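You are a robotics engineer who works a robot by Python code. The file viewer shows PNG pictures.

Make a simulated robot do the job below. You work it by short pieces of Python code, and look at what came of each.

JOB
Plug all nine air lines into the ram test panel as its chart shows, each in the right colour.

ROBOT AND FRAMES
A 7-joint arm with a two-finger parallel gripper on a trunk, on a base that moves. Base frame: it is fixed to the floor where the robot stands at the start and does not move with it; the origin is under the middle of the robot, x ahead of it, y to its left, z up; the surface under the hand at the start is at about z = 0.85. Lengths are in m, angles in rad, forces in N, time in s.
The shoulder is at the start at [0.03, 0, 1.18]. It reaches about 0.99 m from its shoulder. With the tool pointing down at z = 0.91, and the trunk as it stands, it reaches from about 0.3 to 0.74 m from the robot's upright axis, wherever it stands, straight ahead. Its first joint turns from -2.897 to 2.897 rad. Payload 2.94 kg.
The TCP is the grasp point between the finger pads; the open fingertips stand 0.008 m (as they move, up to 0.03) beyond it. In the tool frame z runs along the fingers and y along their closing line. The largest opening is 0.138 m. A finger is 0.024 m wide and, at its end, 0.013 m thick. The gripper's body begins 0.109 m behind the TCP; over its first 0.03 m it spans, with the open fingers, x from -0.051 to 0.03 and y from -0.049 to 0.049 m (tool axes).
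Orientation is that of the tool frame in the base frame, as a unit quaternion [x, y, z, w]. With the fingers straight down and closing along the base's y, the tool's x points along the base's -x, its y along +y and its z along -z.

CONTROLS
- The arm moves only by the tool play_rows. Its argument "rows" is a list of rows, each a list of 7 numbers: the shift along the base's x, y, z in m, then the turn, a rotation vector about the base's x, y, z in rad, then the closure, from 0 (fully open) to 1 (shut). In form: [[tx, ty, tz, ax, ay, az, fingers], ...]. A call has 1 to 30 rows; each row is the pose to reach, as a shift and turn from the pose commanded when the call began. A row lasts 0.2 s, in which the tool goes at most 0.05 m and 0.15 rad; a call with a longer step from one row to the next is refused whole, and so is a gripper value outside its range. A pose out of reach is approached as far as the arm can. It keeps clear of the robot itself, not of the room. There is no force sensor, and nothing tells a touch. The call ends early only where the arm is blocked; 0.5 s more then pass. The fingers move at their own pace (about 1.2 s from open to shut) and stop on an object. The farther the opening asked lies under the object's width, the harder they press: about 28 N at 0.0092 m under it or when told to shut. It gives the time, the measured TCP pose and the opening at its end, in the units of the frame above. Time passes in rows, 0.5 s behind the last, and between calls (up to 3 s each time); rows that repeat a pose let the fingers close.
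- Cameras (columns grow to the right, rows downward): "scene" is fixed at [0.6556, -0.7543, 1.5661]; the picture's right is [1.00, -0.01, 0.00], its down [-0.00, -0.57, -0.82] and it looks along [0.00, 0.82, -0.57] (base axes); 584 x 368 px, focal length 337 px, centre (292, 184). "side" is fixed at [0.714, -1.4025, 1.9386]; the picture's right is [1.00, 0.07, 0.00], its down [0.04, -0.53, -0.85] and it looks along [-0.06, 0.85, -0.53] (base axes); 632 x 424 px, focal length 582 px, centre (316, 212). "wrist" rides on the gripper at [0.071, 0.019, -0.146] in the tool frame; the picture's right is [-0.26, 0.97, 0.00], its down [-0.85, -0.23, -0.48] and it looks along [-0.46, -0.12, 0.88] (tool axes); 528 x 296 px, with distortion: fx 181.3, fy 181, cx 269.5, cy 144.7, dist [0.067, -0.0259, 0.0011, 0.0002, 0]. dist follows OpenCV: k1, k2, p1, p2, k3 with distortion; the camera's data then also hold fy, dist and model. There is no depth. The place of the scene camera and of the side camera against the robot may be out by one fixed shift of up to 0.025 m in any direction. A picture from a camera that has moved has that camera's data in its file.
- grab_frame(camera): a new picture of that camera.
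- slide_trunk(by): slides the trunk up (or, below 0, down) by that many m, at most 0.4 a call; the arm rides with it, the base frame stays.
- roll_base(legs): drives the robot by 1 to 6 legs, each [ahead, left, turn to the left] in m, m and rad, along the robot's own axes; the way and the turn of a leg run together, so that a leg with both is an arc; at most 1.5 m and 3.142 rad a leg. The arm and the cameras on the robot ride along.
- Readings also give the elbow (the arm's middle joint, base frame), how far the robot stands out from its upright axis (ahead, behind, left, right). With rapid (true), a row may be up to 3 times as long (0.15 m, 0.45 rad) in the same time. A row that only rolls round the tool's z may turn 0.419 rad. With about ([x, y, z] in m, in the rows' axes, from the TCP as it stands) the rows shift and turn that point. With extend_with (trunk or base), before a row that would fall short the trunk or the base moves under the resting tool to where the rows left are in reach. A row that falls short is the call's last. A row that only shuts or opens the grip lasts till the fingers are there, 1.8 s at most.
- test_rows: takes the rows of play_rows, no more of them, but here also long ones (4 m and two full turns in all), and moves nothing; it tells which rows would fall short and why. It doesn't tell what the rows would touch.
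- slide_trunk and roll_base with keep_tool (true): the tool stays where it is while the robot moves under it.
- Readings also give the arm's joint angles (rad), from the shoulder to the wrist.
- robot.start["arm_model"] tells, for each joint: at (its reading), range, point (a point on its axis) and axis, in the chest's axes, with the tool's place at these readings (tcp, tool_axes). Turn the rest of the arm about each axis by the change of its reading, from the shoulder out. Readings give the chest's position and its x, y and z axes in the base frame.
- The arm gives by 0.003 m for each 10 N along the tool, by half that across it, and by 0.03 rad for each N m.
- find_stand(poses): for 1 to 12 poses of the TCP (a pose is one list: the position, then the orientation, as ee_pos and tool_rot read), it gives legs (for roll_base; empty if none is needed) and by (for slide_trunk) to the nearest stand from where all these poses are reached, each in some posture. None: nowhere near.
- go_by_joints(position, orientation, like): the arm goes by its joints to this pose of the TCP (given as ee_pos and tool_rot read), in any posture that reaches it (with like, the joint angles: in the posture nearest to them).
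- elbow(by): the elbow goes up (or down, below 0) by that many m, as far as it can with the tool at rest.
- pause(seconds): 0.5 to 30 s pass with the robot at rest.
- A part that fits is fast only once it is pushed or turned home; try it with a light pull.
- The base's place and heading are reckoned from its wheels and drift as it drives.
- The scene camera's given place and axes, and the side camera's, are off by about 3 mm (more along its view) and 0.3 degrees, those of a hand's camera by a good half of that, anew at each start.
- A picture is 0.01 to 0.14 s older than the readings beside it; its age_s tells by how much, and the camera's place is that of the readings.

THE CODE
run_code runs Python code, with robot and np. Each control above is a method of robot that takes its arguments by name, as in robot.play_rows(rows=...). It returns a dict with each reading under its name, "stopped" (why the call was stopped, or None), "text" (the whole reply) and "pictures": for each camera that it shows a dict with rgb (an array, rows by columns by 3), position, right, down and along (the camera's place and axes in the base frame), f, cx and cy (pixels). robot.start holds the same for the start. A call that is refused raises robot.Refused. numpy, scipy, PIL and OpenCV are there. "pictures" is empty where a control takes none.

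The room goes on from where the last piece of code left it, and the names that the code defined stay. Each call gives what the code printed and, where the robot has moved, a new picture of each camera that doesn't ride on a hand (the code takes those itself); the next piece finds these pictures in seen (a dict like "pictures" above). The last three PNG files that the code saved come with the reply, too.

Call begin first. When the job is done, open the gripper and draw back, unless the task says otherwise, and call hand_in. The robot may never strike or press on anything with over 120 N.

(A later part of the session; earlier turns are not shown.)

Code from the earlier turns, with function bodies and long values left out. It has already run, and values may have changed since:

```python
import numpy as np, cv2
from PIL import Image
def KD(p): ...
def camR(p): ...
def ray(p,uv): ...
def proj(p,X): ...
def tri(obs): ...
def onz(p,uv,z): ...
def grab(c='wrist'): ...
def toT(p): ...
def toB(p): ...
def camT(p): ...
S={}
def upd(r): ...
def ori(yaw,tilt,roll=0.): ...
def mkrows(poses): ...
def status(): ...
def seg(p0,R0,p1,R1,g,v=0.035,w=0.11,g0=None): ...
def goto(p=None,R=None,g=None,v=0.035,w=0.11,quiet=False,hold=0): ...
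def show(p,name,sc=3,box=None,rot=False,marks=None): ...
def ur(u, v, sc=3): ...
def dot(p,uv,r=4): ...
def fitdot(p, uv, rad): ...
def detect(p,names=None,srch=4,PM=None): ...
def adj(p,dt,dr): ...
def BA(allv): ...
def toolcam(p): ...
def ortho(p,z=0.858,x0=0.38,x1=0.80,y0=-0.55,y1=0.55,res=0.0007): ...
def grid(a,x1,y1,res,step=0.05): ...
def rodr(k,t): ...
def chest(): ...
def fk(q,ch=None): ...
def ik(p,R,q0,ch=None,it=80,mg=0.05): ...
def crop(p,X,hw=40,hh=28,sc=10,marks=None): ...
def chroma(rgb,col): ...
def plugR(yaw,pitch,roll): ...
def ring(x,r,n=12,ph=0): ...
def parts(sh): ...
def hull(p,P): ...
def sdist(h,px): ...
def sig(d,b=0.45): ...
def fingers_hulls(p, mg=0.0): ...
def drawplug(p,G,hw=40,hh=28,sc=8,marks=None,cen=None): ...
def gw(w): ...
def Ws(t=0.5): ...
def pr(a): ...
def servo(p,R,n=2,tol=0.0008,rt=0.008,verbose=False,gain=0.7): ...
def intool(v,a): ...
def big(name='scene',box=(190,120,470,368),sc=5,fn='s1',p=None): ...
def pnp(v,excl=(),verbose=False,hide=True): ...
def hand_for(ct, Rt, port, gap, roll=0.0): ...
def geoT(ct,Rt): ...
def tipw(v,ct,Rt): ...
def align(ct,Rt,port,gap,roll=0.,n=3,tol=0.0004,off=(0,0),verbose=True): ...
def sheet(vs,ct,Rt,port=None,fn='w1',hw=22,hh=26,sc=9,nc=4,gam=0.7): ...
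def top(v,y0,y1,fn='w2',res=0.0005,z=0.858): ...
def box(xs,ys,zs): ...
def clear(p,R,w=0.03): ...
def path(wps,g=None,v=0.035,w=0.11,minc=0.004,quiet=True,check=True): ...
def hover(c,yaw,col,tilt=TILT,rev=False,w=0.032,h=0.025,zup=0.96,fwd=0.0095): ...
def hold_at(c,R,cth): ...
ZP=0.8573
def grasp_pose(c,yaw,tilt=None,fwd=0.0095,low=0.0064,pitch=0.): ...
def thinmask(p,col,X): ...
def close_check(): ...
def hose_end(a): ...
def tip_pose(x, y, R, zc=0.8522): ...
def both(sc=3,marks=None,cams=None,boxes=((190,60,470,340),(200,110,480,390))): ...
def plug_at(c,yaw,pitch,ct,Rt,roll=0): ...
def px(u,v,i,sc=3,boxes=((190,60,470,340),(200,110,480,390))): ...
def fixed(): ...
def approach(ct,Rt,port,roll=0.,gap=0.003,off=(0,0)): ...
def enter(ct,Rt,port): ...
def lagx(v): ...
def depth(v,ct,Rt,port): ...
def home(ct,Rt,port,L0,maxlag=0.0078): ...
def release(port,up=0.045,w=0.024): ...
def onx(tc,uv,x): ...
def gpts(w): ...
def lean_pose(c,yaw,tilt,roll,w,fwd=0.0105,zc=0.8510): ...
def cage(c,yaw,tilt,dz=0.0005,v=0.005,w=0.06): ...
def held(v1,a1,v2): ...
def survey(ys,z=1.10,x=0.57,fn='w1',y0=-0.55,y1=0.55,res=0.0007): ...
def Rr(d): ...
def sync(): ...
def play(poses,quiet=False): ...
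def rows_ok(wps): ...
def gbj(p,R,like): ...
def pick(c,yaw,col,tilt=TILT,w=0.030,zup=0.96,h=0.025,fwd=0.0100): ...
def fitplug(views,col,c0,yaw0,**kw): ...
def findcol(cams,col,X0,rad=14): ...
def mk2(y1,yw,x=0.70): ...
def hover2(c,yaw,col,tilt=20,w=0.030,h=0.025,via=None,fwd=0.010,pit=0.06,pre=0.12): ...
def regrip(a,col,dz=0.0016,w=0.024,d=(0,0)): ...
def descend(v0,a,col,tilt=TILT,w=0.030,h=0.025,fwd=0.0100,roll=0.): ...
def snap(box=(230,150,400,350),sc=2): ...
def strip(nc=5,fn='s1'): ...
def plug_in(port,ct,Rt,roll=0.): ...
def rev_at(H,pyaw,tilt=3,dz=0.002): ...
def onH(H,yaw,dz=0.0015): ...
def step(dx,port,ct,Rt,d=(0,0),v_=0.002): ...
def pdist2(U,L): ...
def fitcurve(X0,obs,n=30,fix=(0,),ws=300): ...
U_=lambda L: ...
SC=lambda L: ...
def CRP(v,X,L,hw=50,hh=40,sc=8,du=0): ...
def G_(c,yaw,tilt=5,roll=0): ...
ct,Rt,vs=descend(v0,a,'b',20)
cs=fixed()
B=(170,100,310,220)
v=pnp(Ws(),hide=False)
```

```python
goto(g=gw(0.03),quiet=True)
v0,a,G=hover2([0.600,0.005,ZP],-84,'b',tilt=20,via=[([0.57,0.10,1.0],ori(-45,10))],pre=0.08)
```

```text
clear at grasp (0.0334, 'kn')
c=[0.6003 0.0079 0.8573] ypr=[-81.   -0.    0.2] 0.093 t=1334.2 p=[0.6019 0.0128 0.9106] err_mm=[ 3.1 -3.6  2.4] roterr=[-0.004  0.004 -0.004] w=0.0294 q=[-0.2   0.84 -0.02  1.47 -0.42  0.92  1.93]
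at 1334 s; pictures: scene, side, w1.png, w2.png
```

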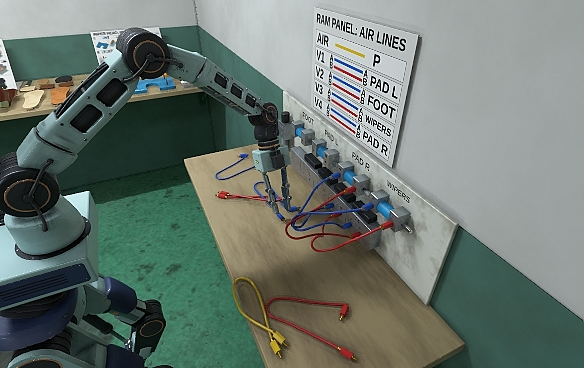

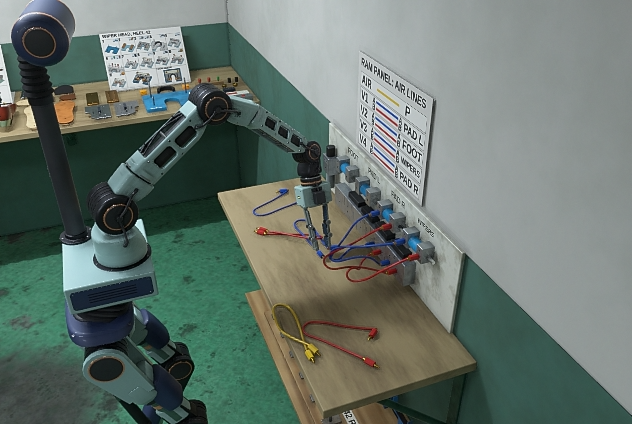

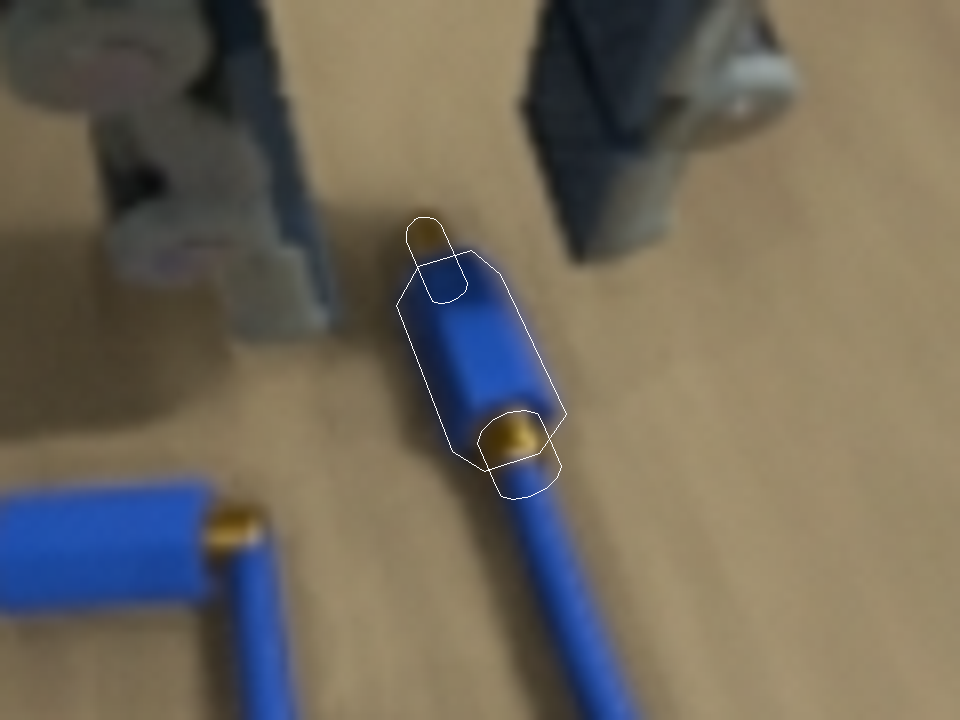

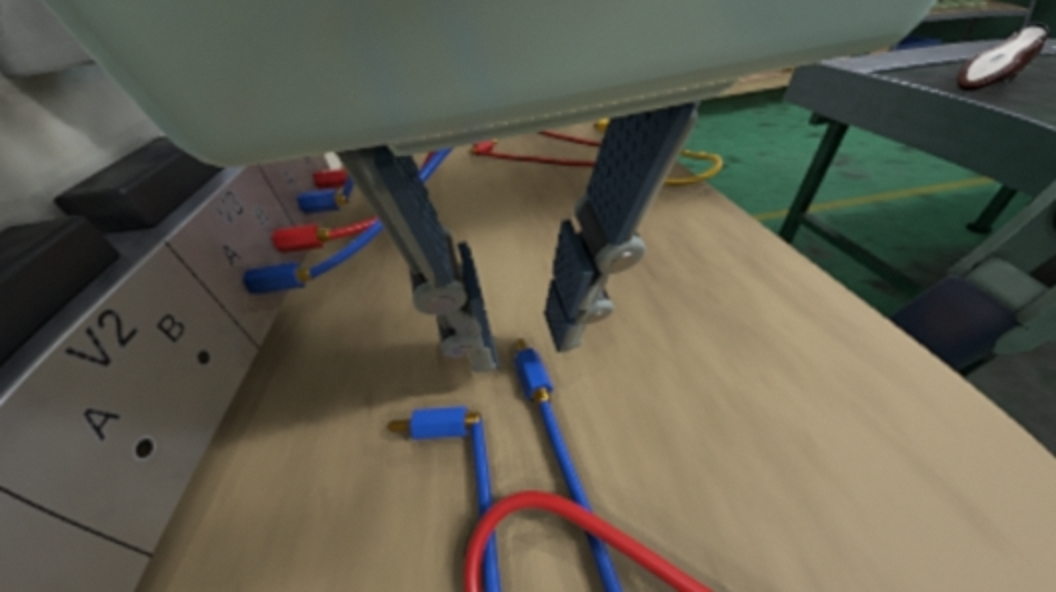

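```python
goto(g=gw(0.026),quiet=True); a[3]=np.radians(-83)
ct,Rt,vs=descend(v0,a,'b',20,w=0.026); print(ct)
ims=[]; B=(200,160,340,260)
for c,y,p in [([0.595,-0.005,0.885],-83,0),([0.56,-0.05,0.90],-85,0),([0.52,-0.10,0.90],-88,0),([0.495,-0.14,0.90],-90,0)]:
    path([plug_at(c,y,p,ct,Rt)],v=0.015); vs.append(Ws()); snap(B,3)
strip(4); sheet(vs[1:3]+vs[-1:],ct,Rt,nc=5);
```

```text
low c=[0.6    0.0094 0.8573] ypr=[-79.   -0.    0.3] 0.216 corner z 0.8499 [-0.0005 -0.0006  0.0267]
closed t=1340.9 p=[0.599  0.0193 0.8814] err_mm=[ 2.5 -2.7  0. ] roterr=[ 0.003  0.005 -0.001] w=0.0161 q=[-0.22  0.87 -0.03  1.49 -0.43  0.85  1.94]
[-0.0005  0.0008  0.0267]
at 1348 s; pictures: scene, side, s1.png, w1.png
```

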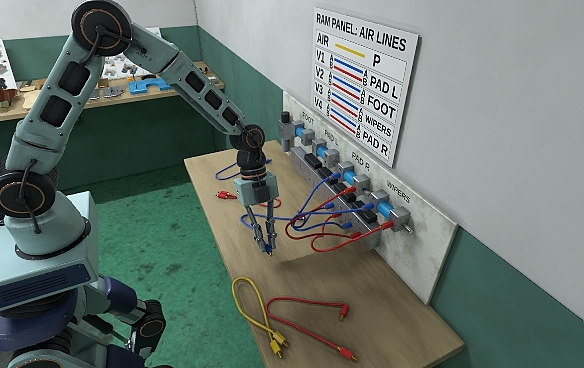

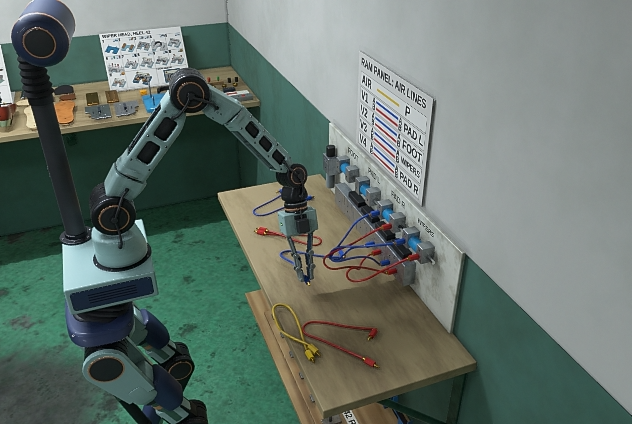

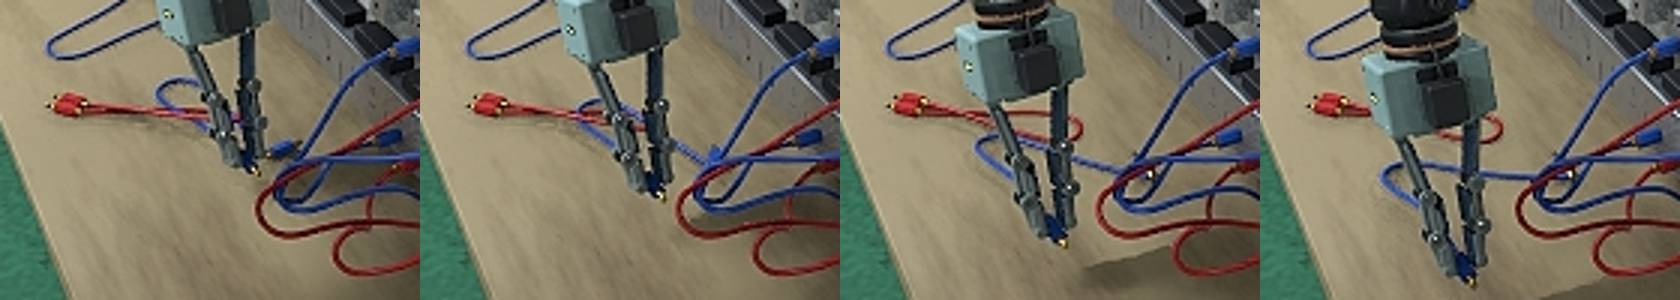

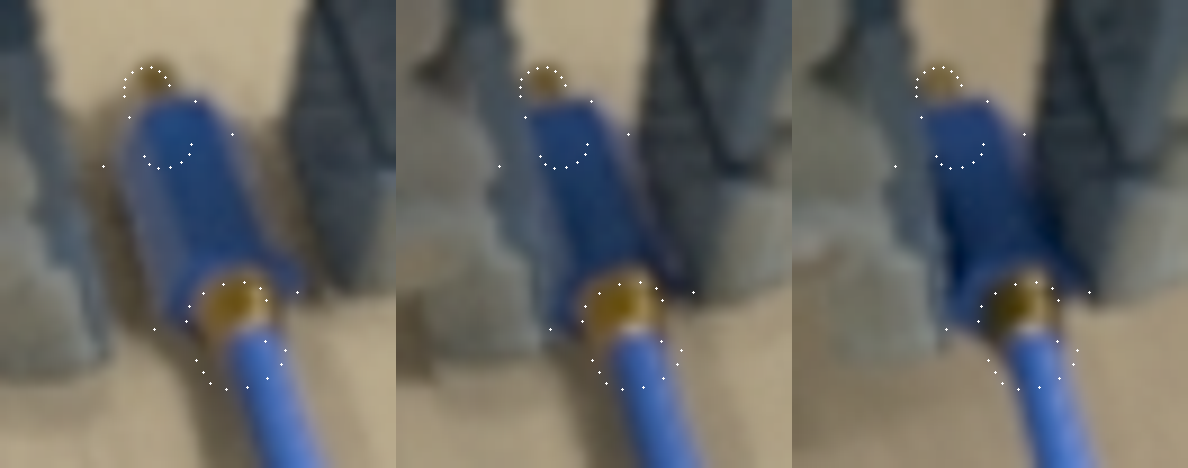

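```python
ims=[]; B=(200,160,340,260)
for c,y,p in [([0.51,-0.07,0.90],-65,0),([0.55,-0.01,0.90],-40,0),([0.60,0.03,0.90],-20,0)]:
    path([plug_at(c,y,p,ct,Rt)],v=0.012,w=0.08); v=Ws(); snap(B,3)
strip(4); show(v,'w2',rot=True,sc=2); Image.fromarray(both(4,boxes=((190,130,390,260),(230,170,430,300)))).save('s2.png')
```

```text
at 1354 s; pictures: scene, side, s1.png, w2.png, s2.png
```

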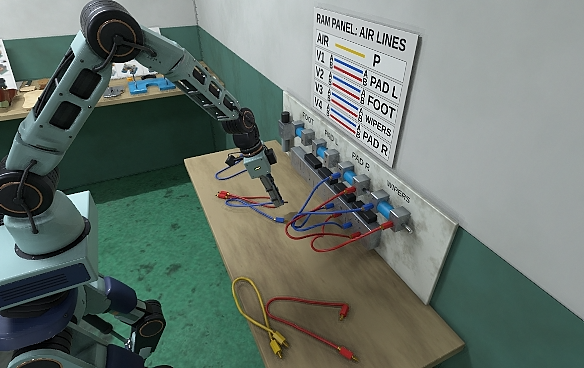

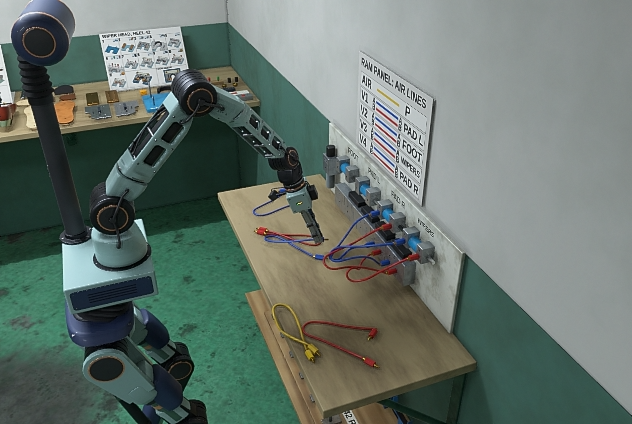

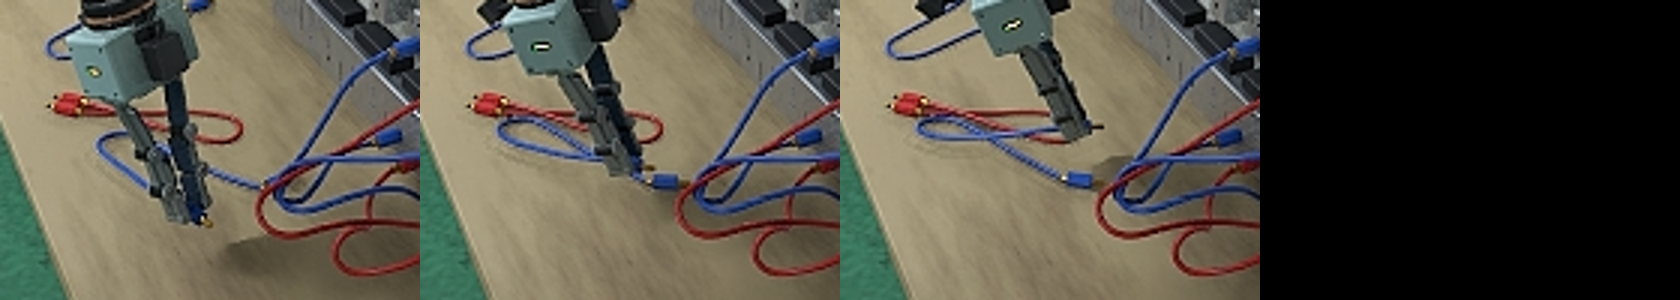

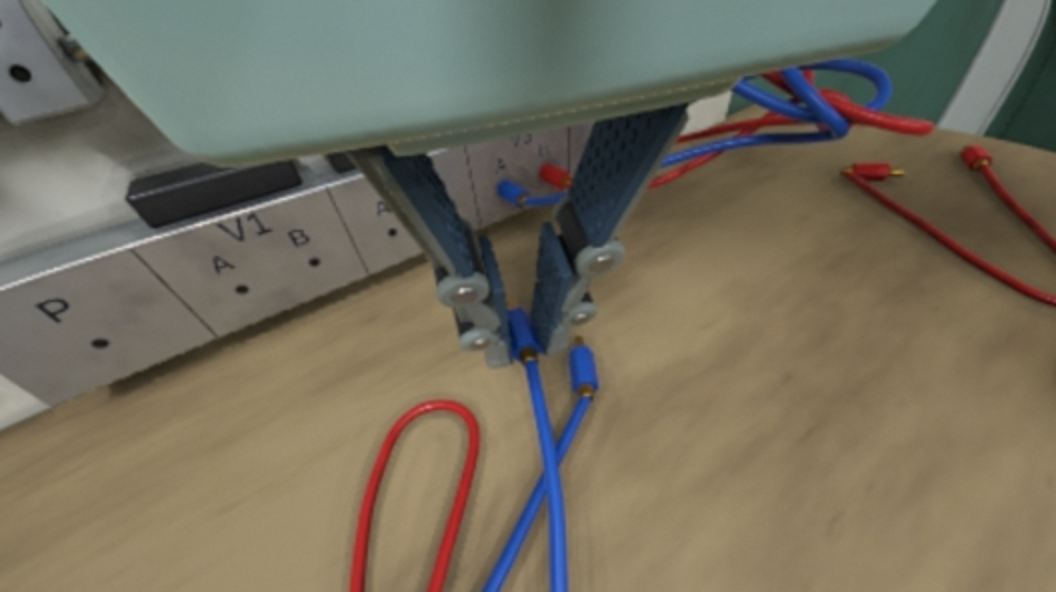

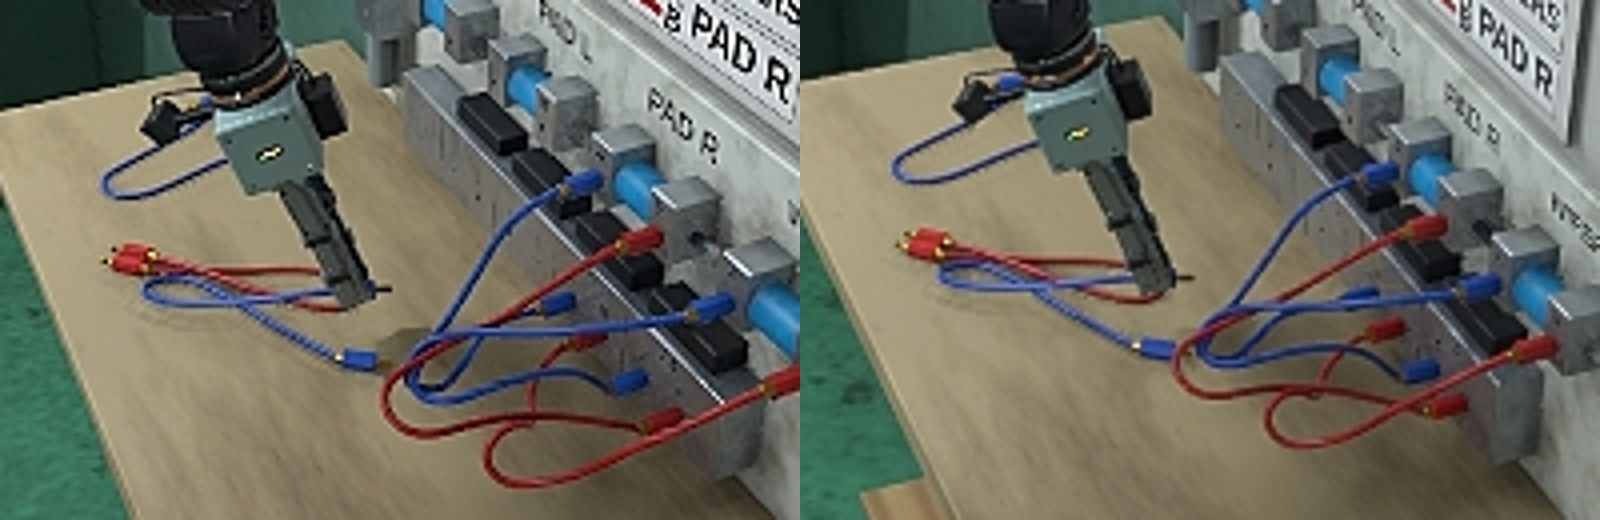

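```python
path([plug_at([0.57,-0.03,0.895],-35,0,ct,Rt),plug_at([0.56,-0.055,0.875],-48,0,ct,Rt),plug_at([0.56,-0.058,ZP+0.002],-50,0,ct,Rt)],v=0.012,w=0.08)
goto(g=gw(0.026),quiet=True)
path([(S['cp']+[-0.01,0.01,0.06],None),([0.55,0.03,0.98],ori(-20,5))],v=0.03); goto(g=gw(0.06),quiet=True)
v=pnp(Ws(),hide=False); show(v,'w1',rot=True,sc=3); top(v,-0.2,0.30,res=0.0004);
```

```text
at 1361 s; pictures: scene, side, w1.png, w2.png
```

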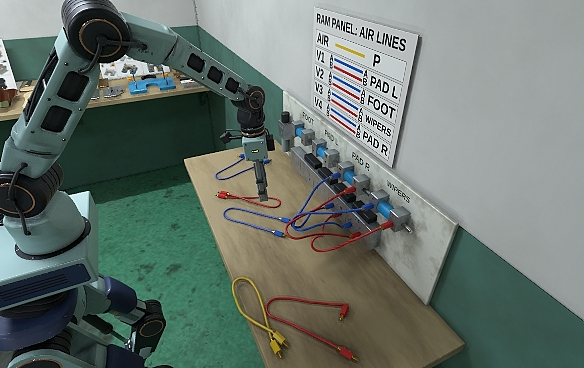

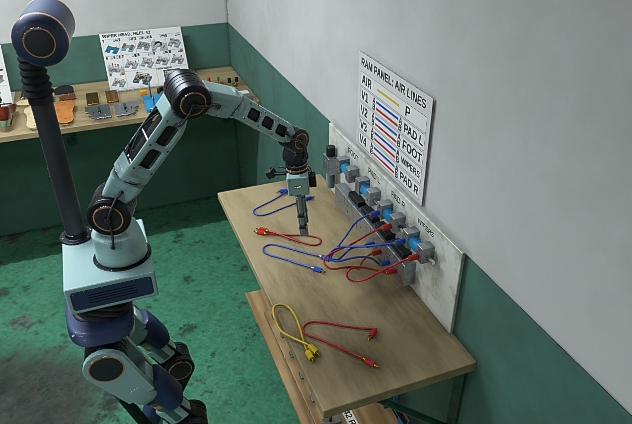

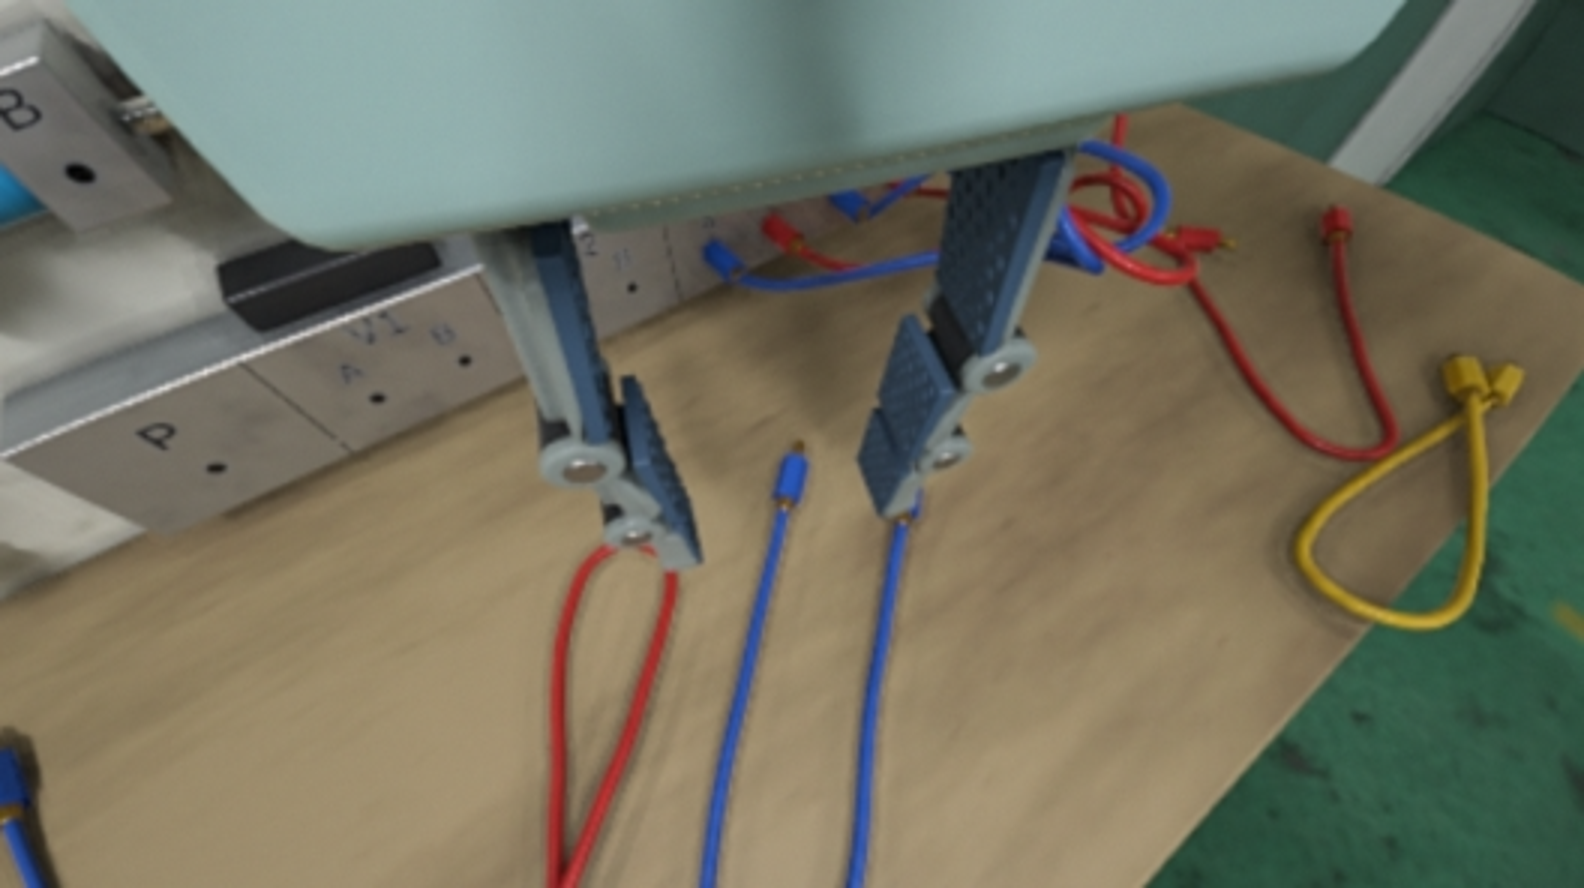

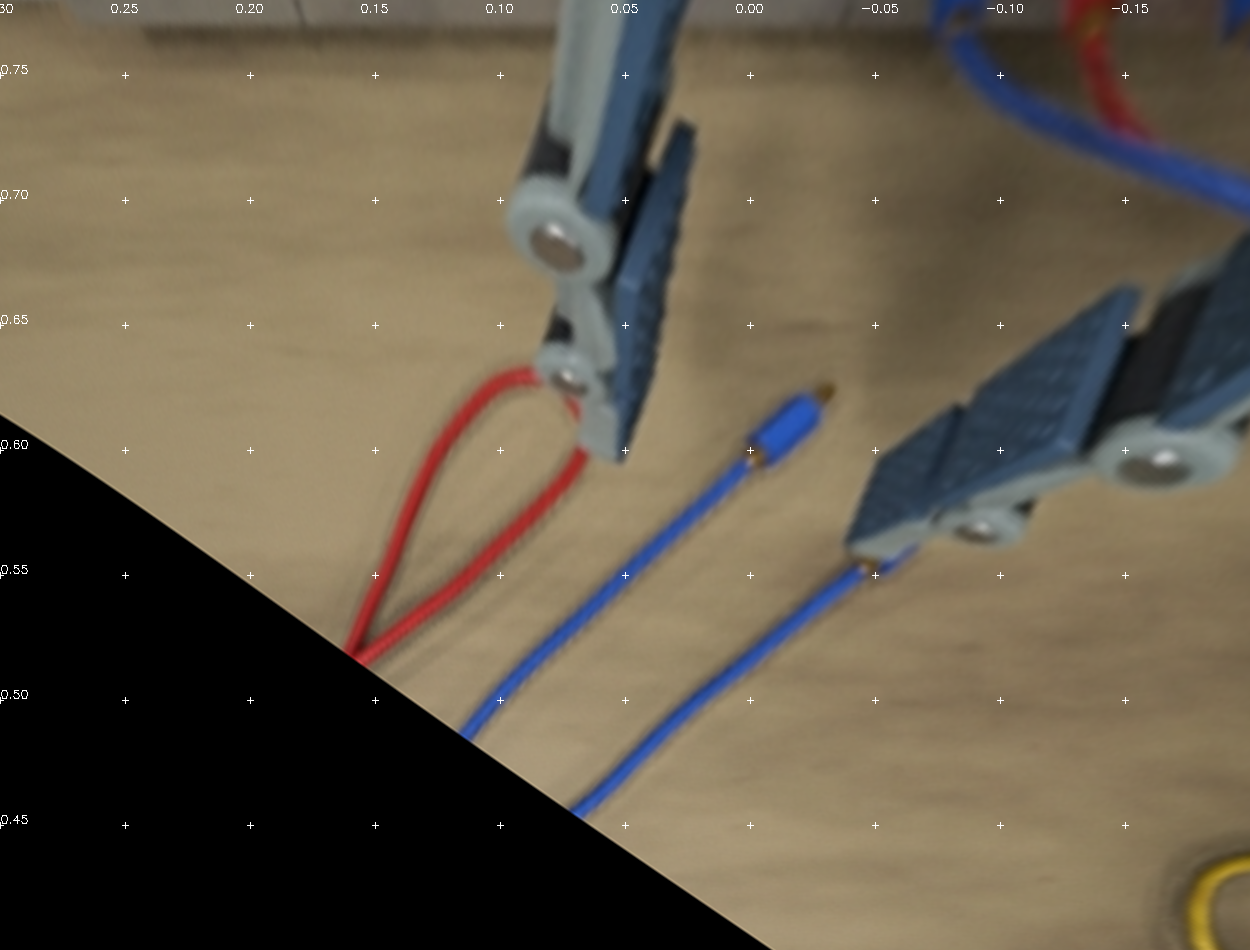

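```python
goto(g=gw(0.03),quiet=True)
v0,a,G=hover2([0.608,-0.015,ZP],-47,'b',tilt=20,pre=0.05)
ct,Rt,vs=descend(v0,a,'b',20); print(ct); sheet(vs,ct,Rt,fn='w3');
```

```text
clear at grasp (0.0334, 'kn')
c=[ 0.6077 -0.014   0.8573] ypr=[-48.4  -0.    0.1] 0.067 t=1364.9 p=[ 0.6023 -0.0097  0.9087] err_mm=[ 2.2 -3.2  0.5] roterr=[-0.004 -0.004  0.   ] w=0.0296 q=[-0.07  0.71  0.06  1.74 -0.62  0.57  1.44]
low c=[ 0.607  -0.0131  0.8573] ypr=[-46.4  -0.    0.1] 0.082 corner z 0.85 [-0.0013  0.0002  0.0271]
closed t=1370.4 p=[ 0.6002 -0.0056  0.8818] err_mm=[ 3.  -2.1 -0.6] roterr=[0.    0.002 0.002] w=0.016 q=[-0.09  0.76  0.06  1.73 -0.66  0.55  1.52]
[-0.0013  0.0008  0.0271]
at 1370 s; pictures: scene, side, w1.png, w2.png, w3.png
```

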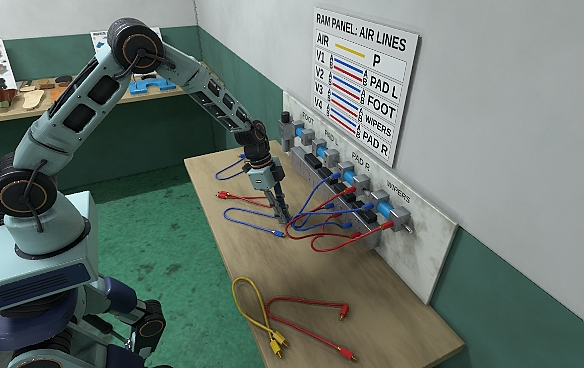

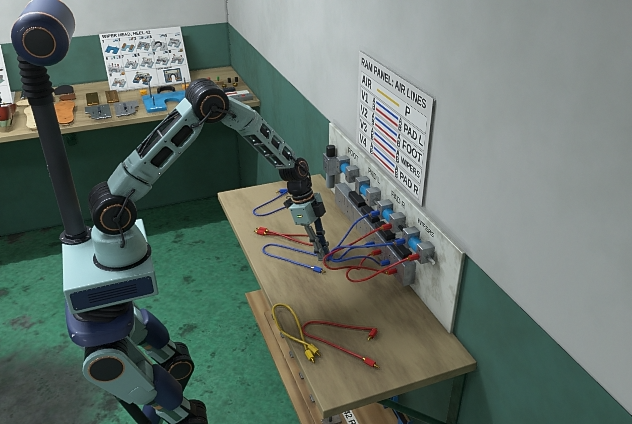

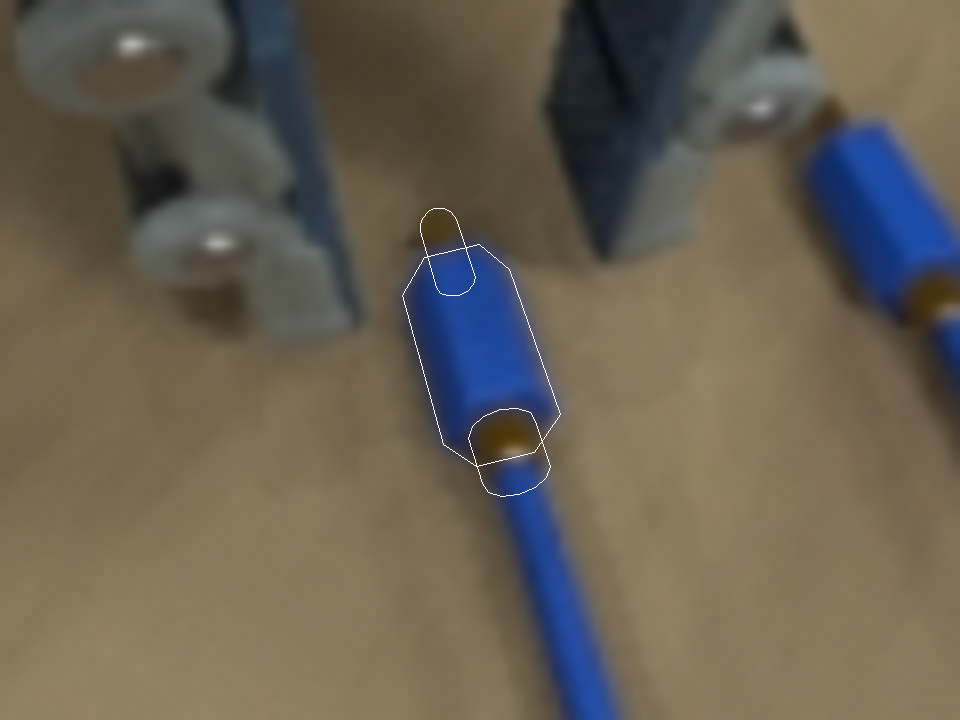

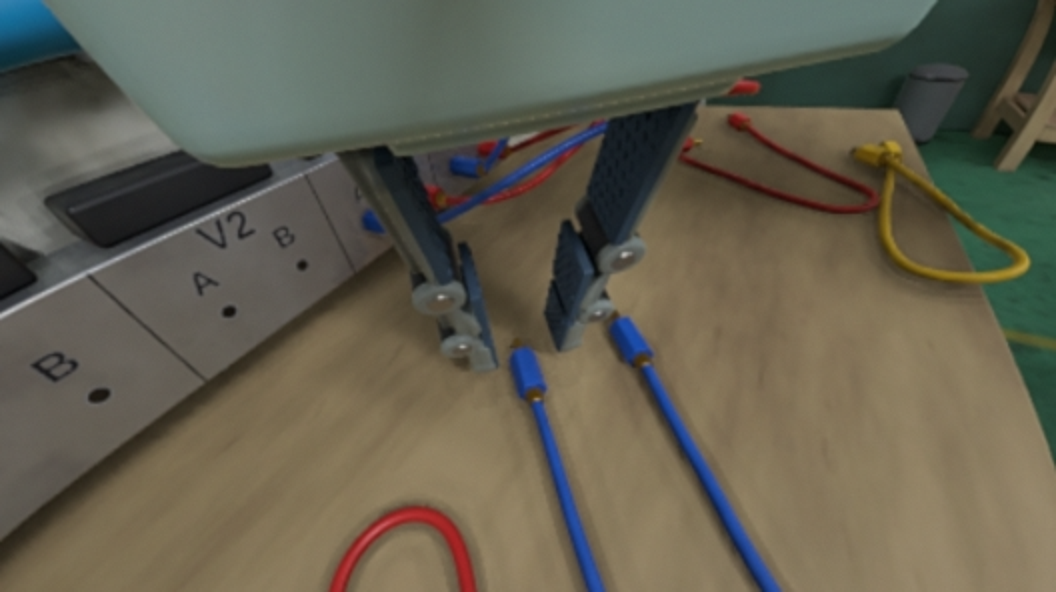

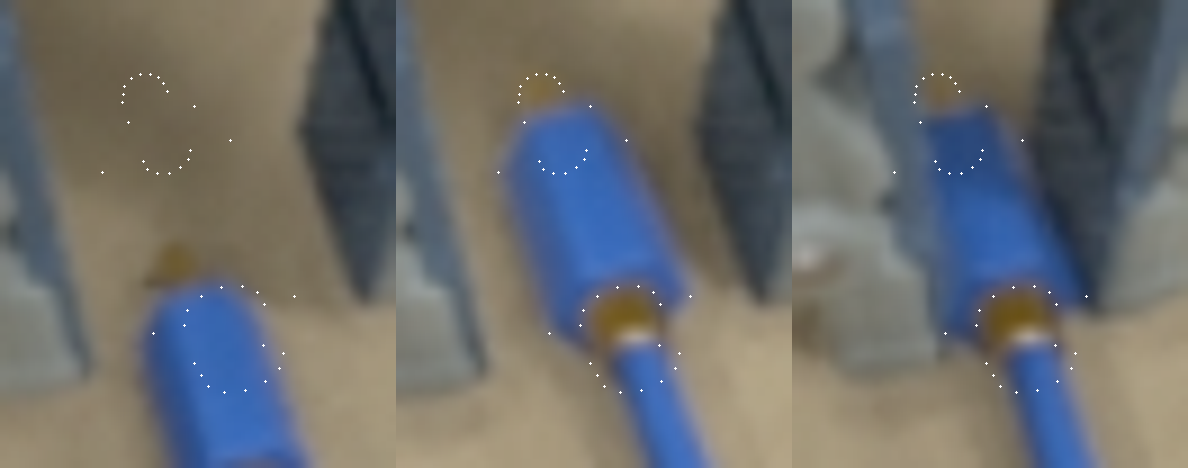

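```python
ims=[]; B=(200,130,340,260); vv=[vs[-1]]
for c,y,p in [([0.607,-0.005,0.92],-42,5),([0.62,0.04,1.0],-20,10),([0.65,0.13,1.04],0,10),([0.68,0.21,1.035],5,3)]:
    path([plug_at(c,y,p,ct,Rt)],v=0.014,w=0.08); vv.append(Ws()); snap(B,3)
strip(4); sheet(vv,ct,Rt,nc=5); show(vv[-1],'w2',rot=True,sc=2);
```

```text
at 1380 s; pictures: scene, side, s1.png, w1.png, w2.png
```

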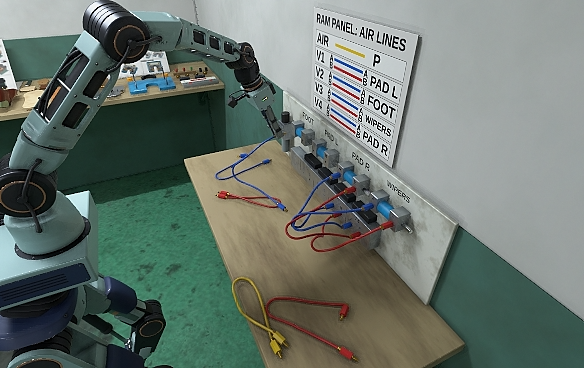

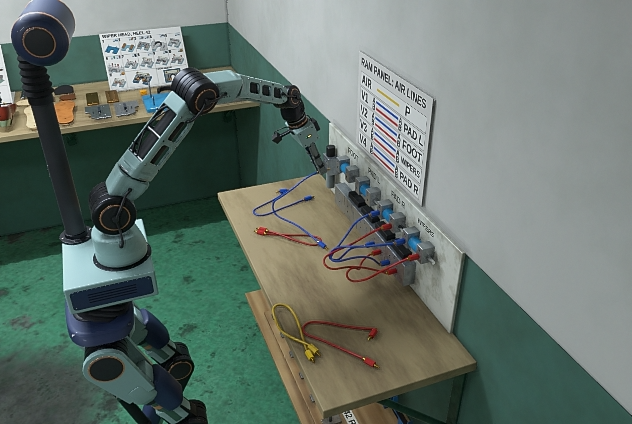

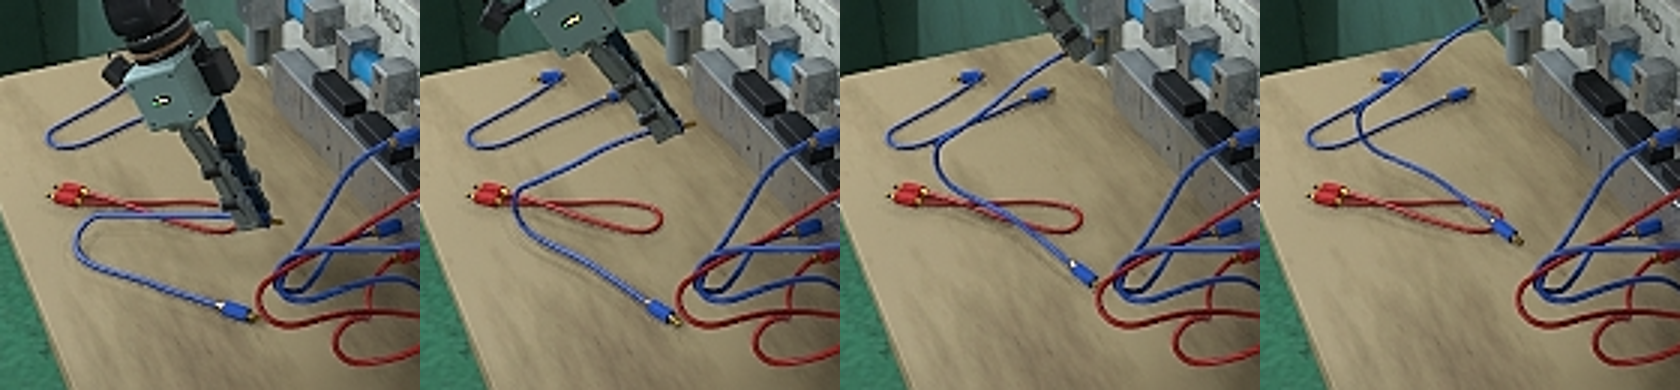

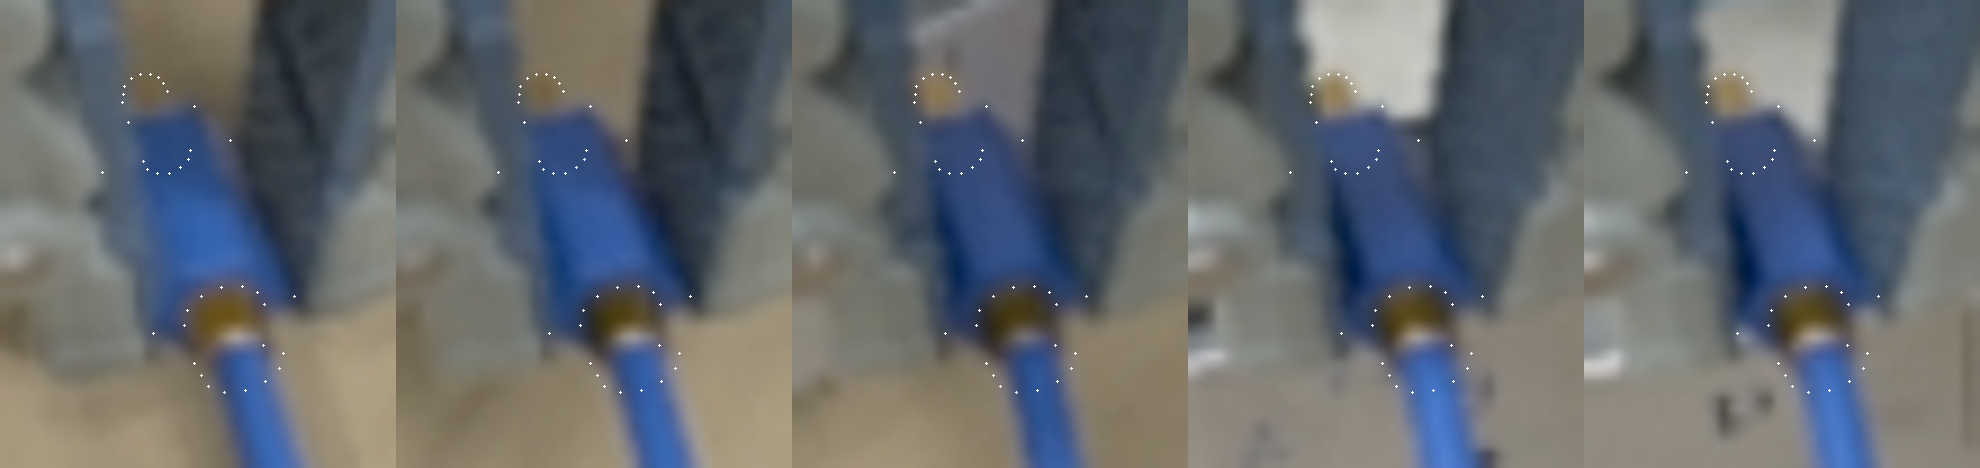

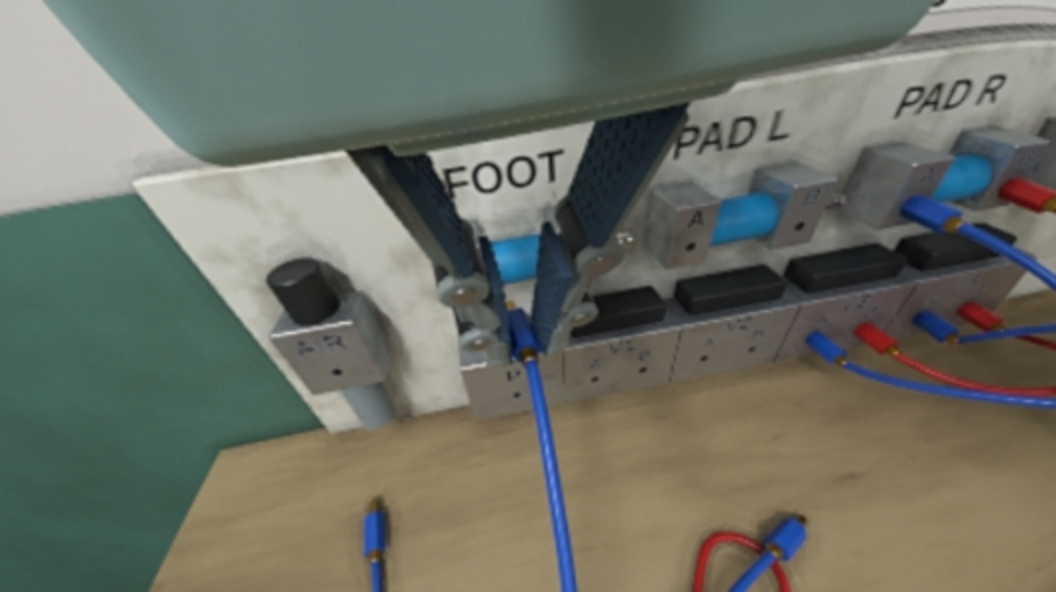

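```python
port='FA'
v=approach(ct,Rt,port,0); L0=lagx(v); print(status())
sheet([v],ct,Rt,port,sc=12); show(v,'w2',rot=True,sc=2);
```

```text
clear at home (0.0014, 'tip')
   align 5 [-0.16  0.21  0.27] [0.001 0.004 0.002]
t=1383.9 p=[0.7093 0.2339 1.0479] err_mm=[ 3.  -2.2 -0. ] roterr=[-0.003 -0.002 -0.002] w=0.016 q=[-0.16  0.86  0.44  1.06 -0.56  1.    0.65]
at 1384 s; pictures: scene, side, w1.png, w2.png
```

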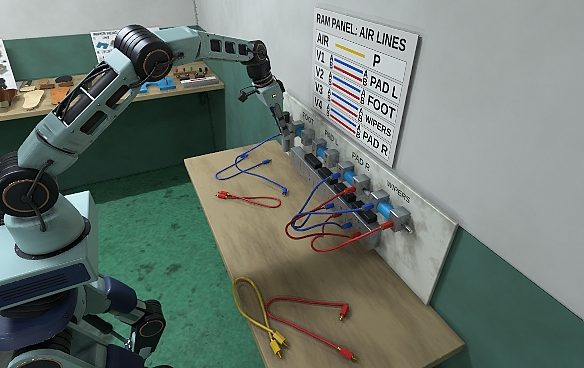

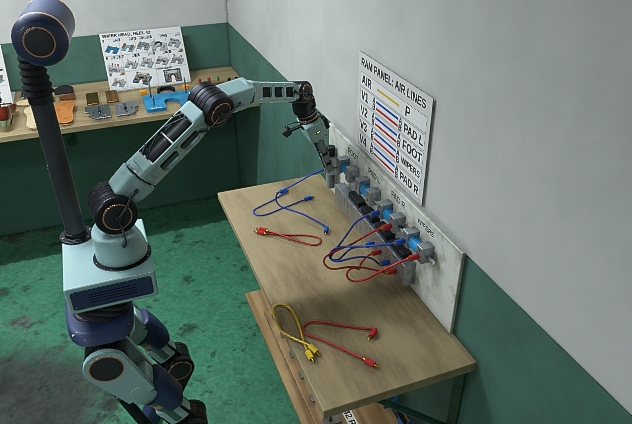

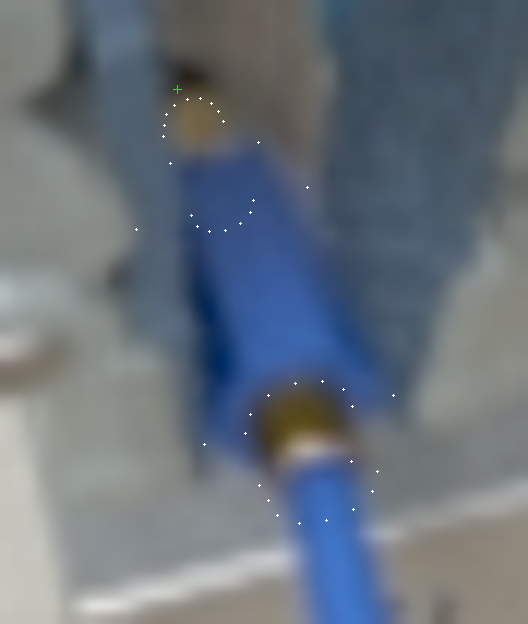

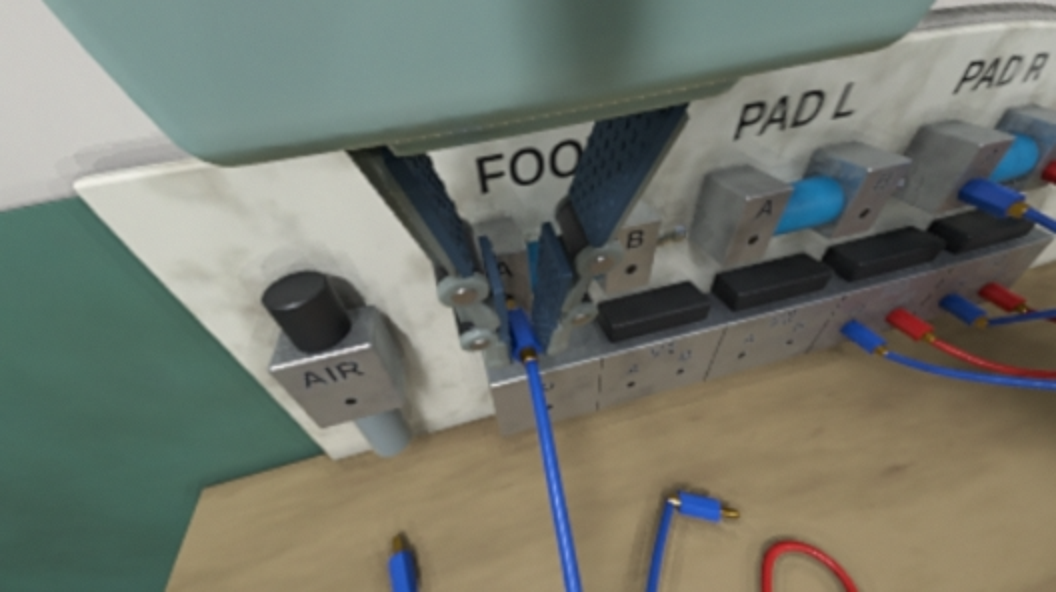

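```python
def seat(port,v,L0):
    vs=[v]+enter(ct,Rt,port); ok=False
    if depth(vs[-1],ct,Rt,port)>0.0025:
        vs2,d1,d2=home(ct,Rt,port,L0); vs+=vs2[-1:]; ok=d2>0.0115
    sheet(vs,ct,Rt,port); print('OK' if ok else 'NOT SEATED'); return ok
ok=seat(port,v,L0)
```

```text
step 6 tip-port [ 0.  -0.1  0.2] lag [ 2.2 -2.7  1.9] rot [ 0.001 -0.005 -0.001] w 0.016
   step 6 tip-port [ 2.6 -0.1 -1. ] lag [ 1.4 -2.7  0.9] rot [ 0.001 -0.001 -0.001] w 0.016
   step 6 tip-port [ 5.2  0.1 -0.8] lag [ 1.5 -2.5  1.1] rot [ 0.    -0.    -0.002] w 0.016
   step 6 tip-port [ 5.6  0.1 -0.9] lag [-0.5 -2.5  1.2] rot [-0.     0.003 -0.001] w 0.016
   step 6 tip-port [ 7.2  0.2 -0.9] lag [-1.4 -2.4  1.2] rot [-0.002  0.007 -0.001] w 0.016
   step 7 tip-port [ 8.4  0.2 -0.9] lag [-2.5 -2.2  1.4] rot [-0.002  0.012 -0.003] w 0.016
   step 4 tip-port [11.5  0.2 -0.7] lag [-1.9 -2.4  1.7] rot [-0.     0.013 -0.001] w 0.016
   step 4 tip-port [11.9  0.2 -0.8] lag [-3.9 -2.4  1.7] rot [-0.     0.016 -0.001] w 0.016
   step 4 tip-port [12.   0.3 -0.8] lag [-6.2 -2.3  1.9] rot [-0.001  0.02  -0.   ] w 0.016
   step 5 tip-port [12.   0.2 -0.2] lag [ 4.7 -2.5  1.6] rot [ 0.002 -0.005  0.   ] w 0.016
depth pushed 12.0, pulled 12.0, pull lag 1.3
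OK
at 1397 s; pictures: scene, side, w1.png
```

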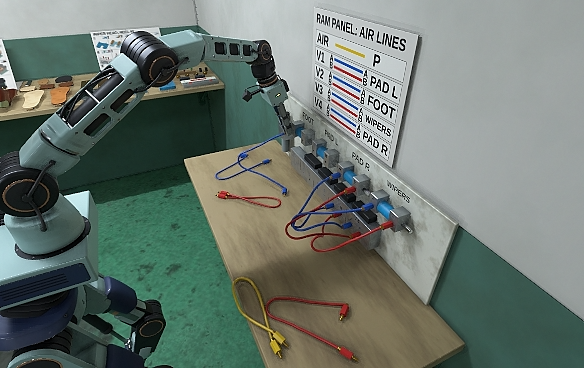

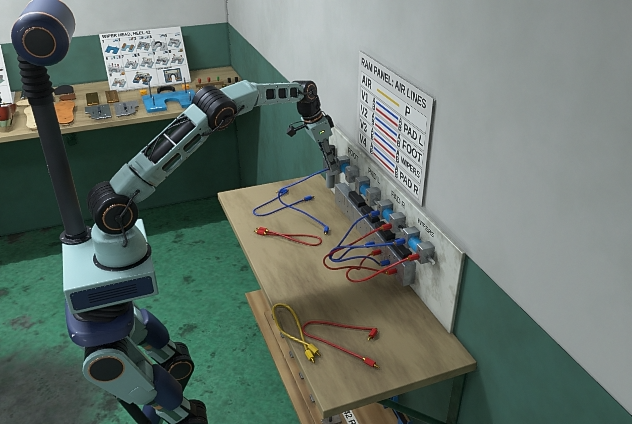

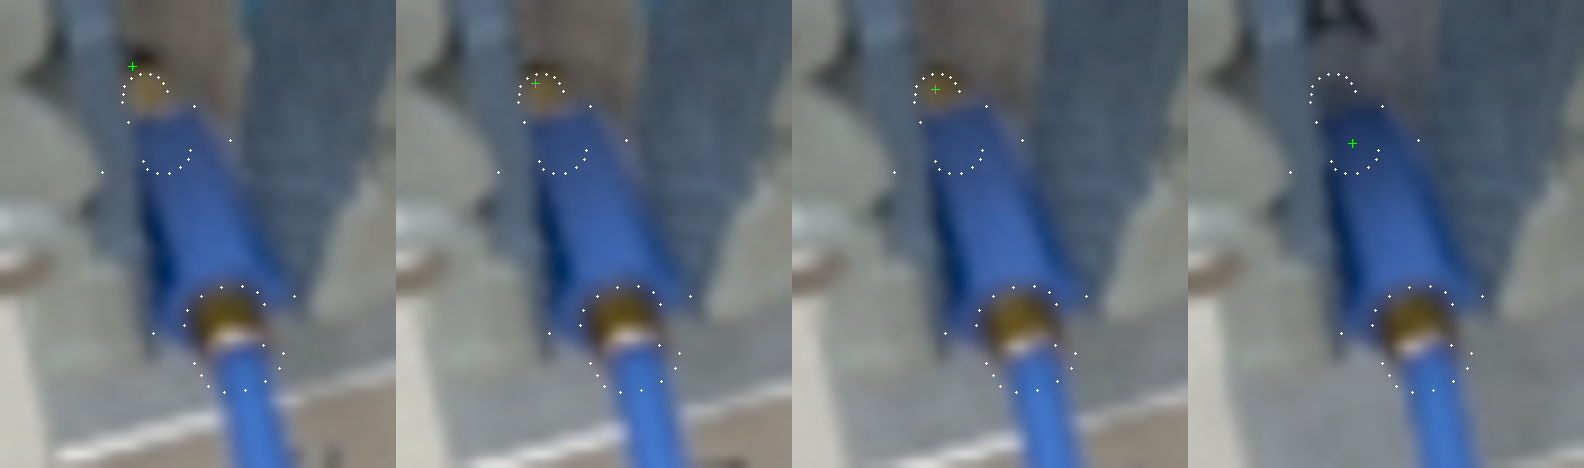

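```python
release('FA')
path([([0.66,0.17,1.10],ori(0,10)),([0.64,0.10,1.03],ori(0,5))],v=0.03); goto(g=gw(0.07),quiet=True)
v=pnp(Ws(),hide=False); show(v,'w1',rot=True,sc=3); top(v,-0.1,0.40,res=0.0004); Image.fromarray(both(4,boxes=((190,110,390,260),(230,150,430,300)))).save('s2.png')
```

```text
at 1402 s; pictures: scene, side, w1.png, w2.png, s2.png
```

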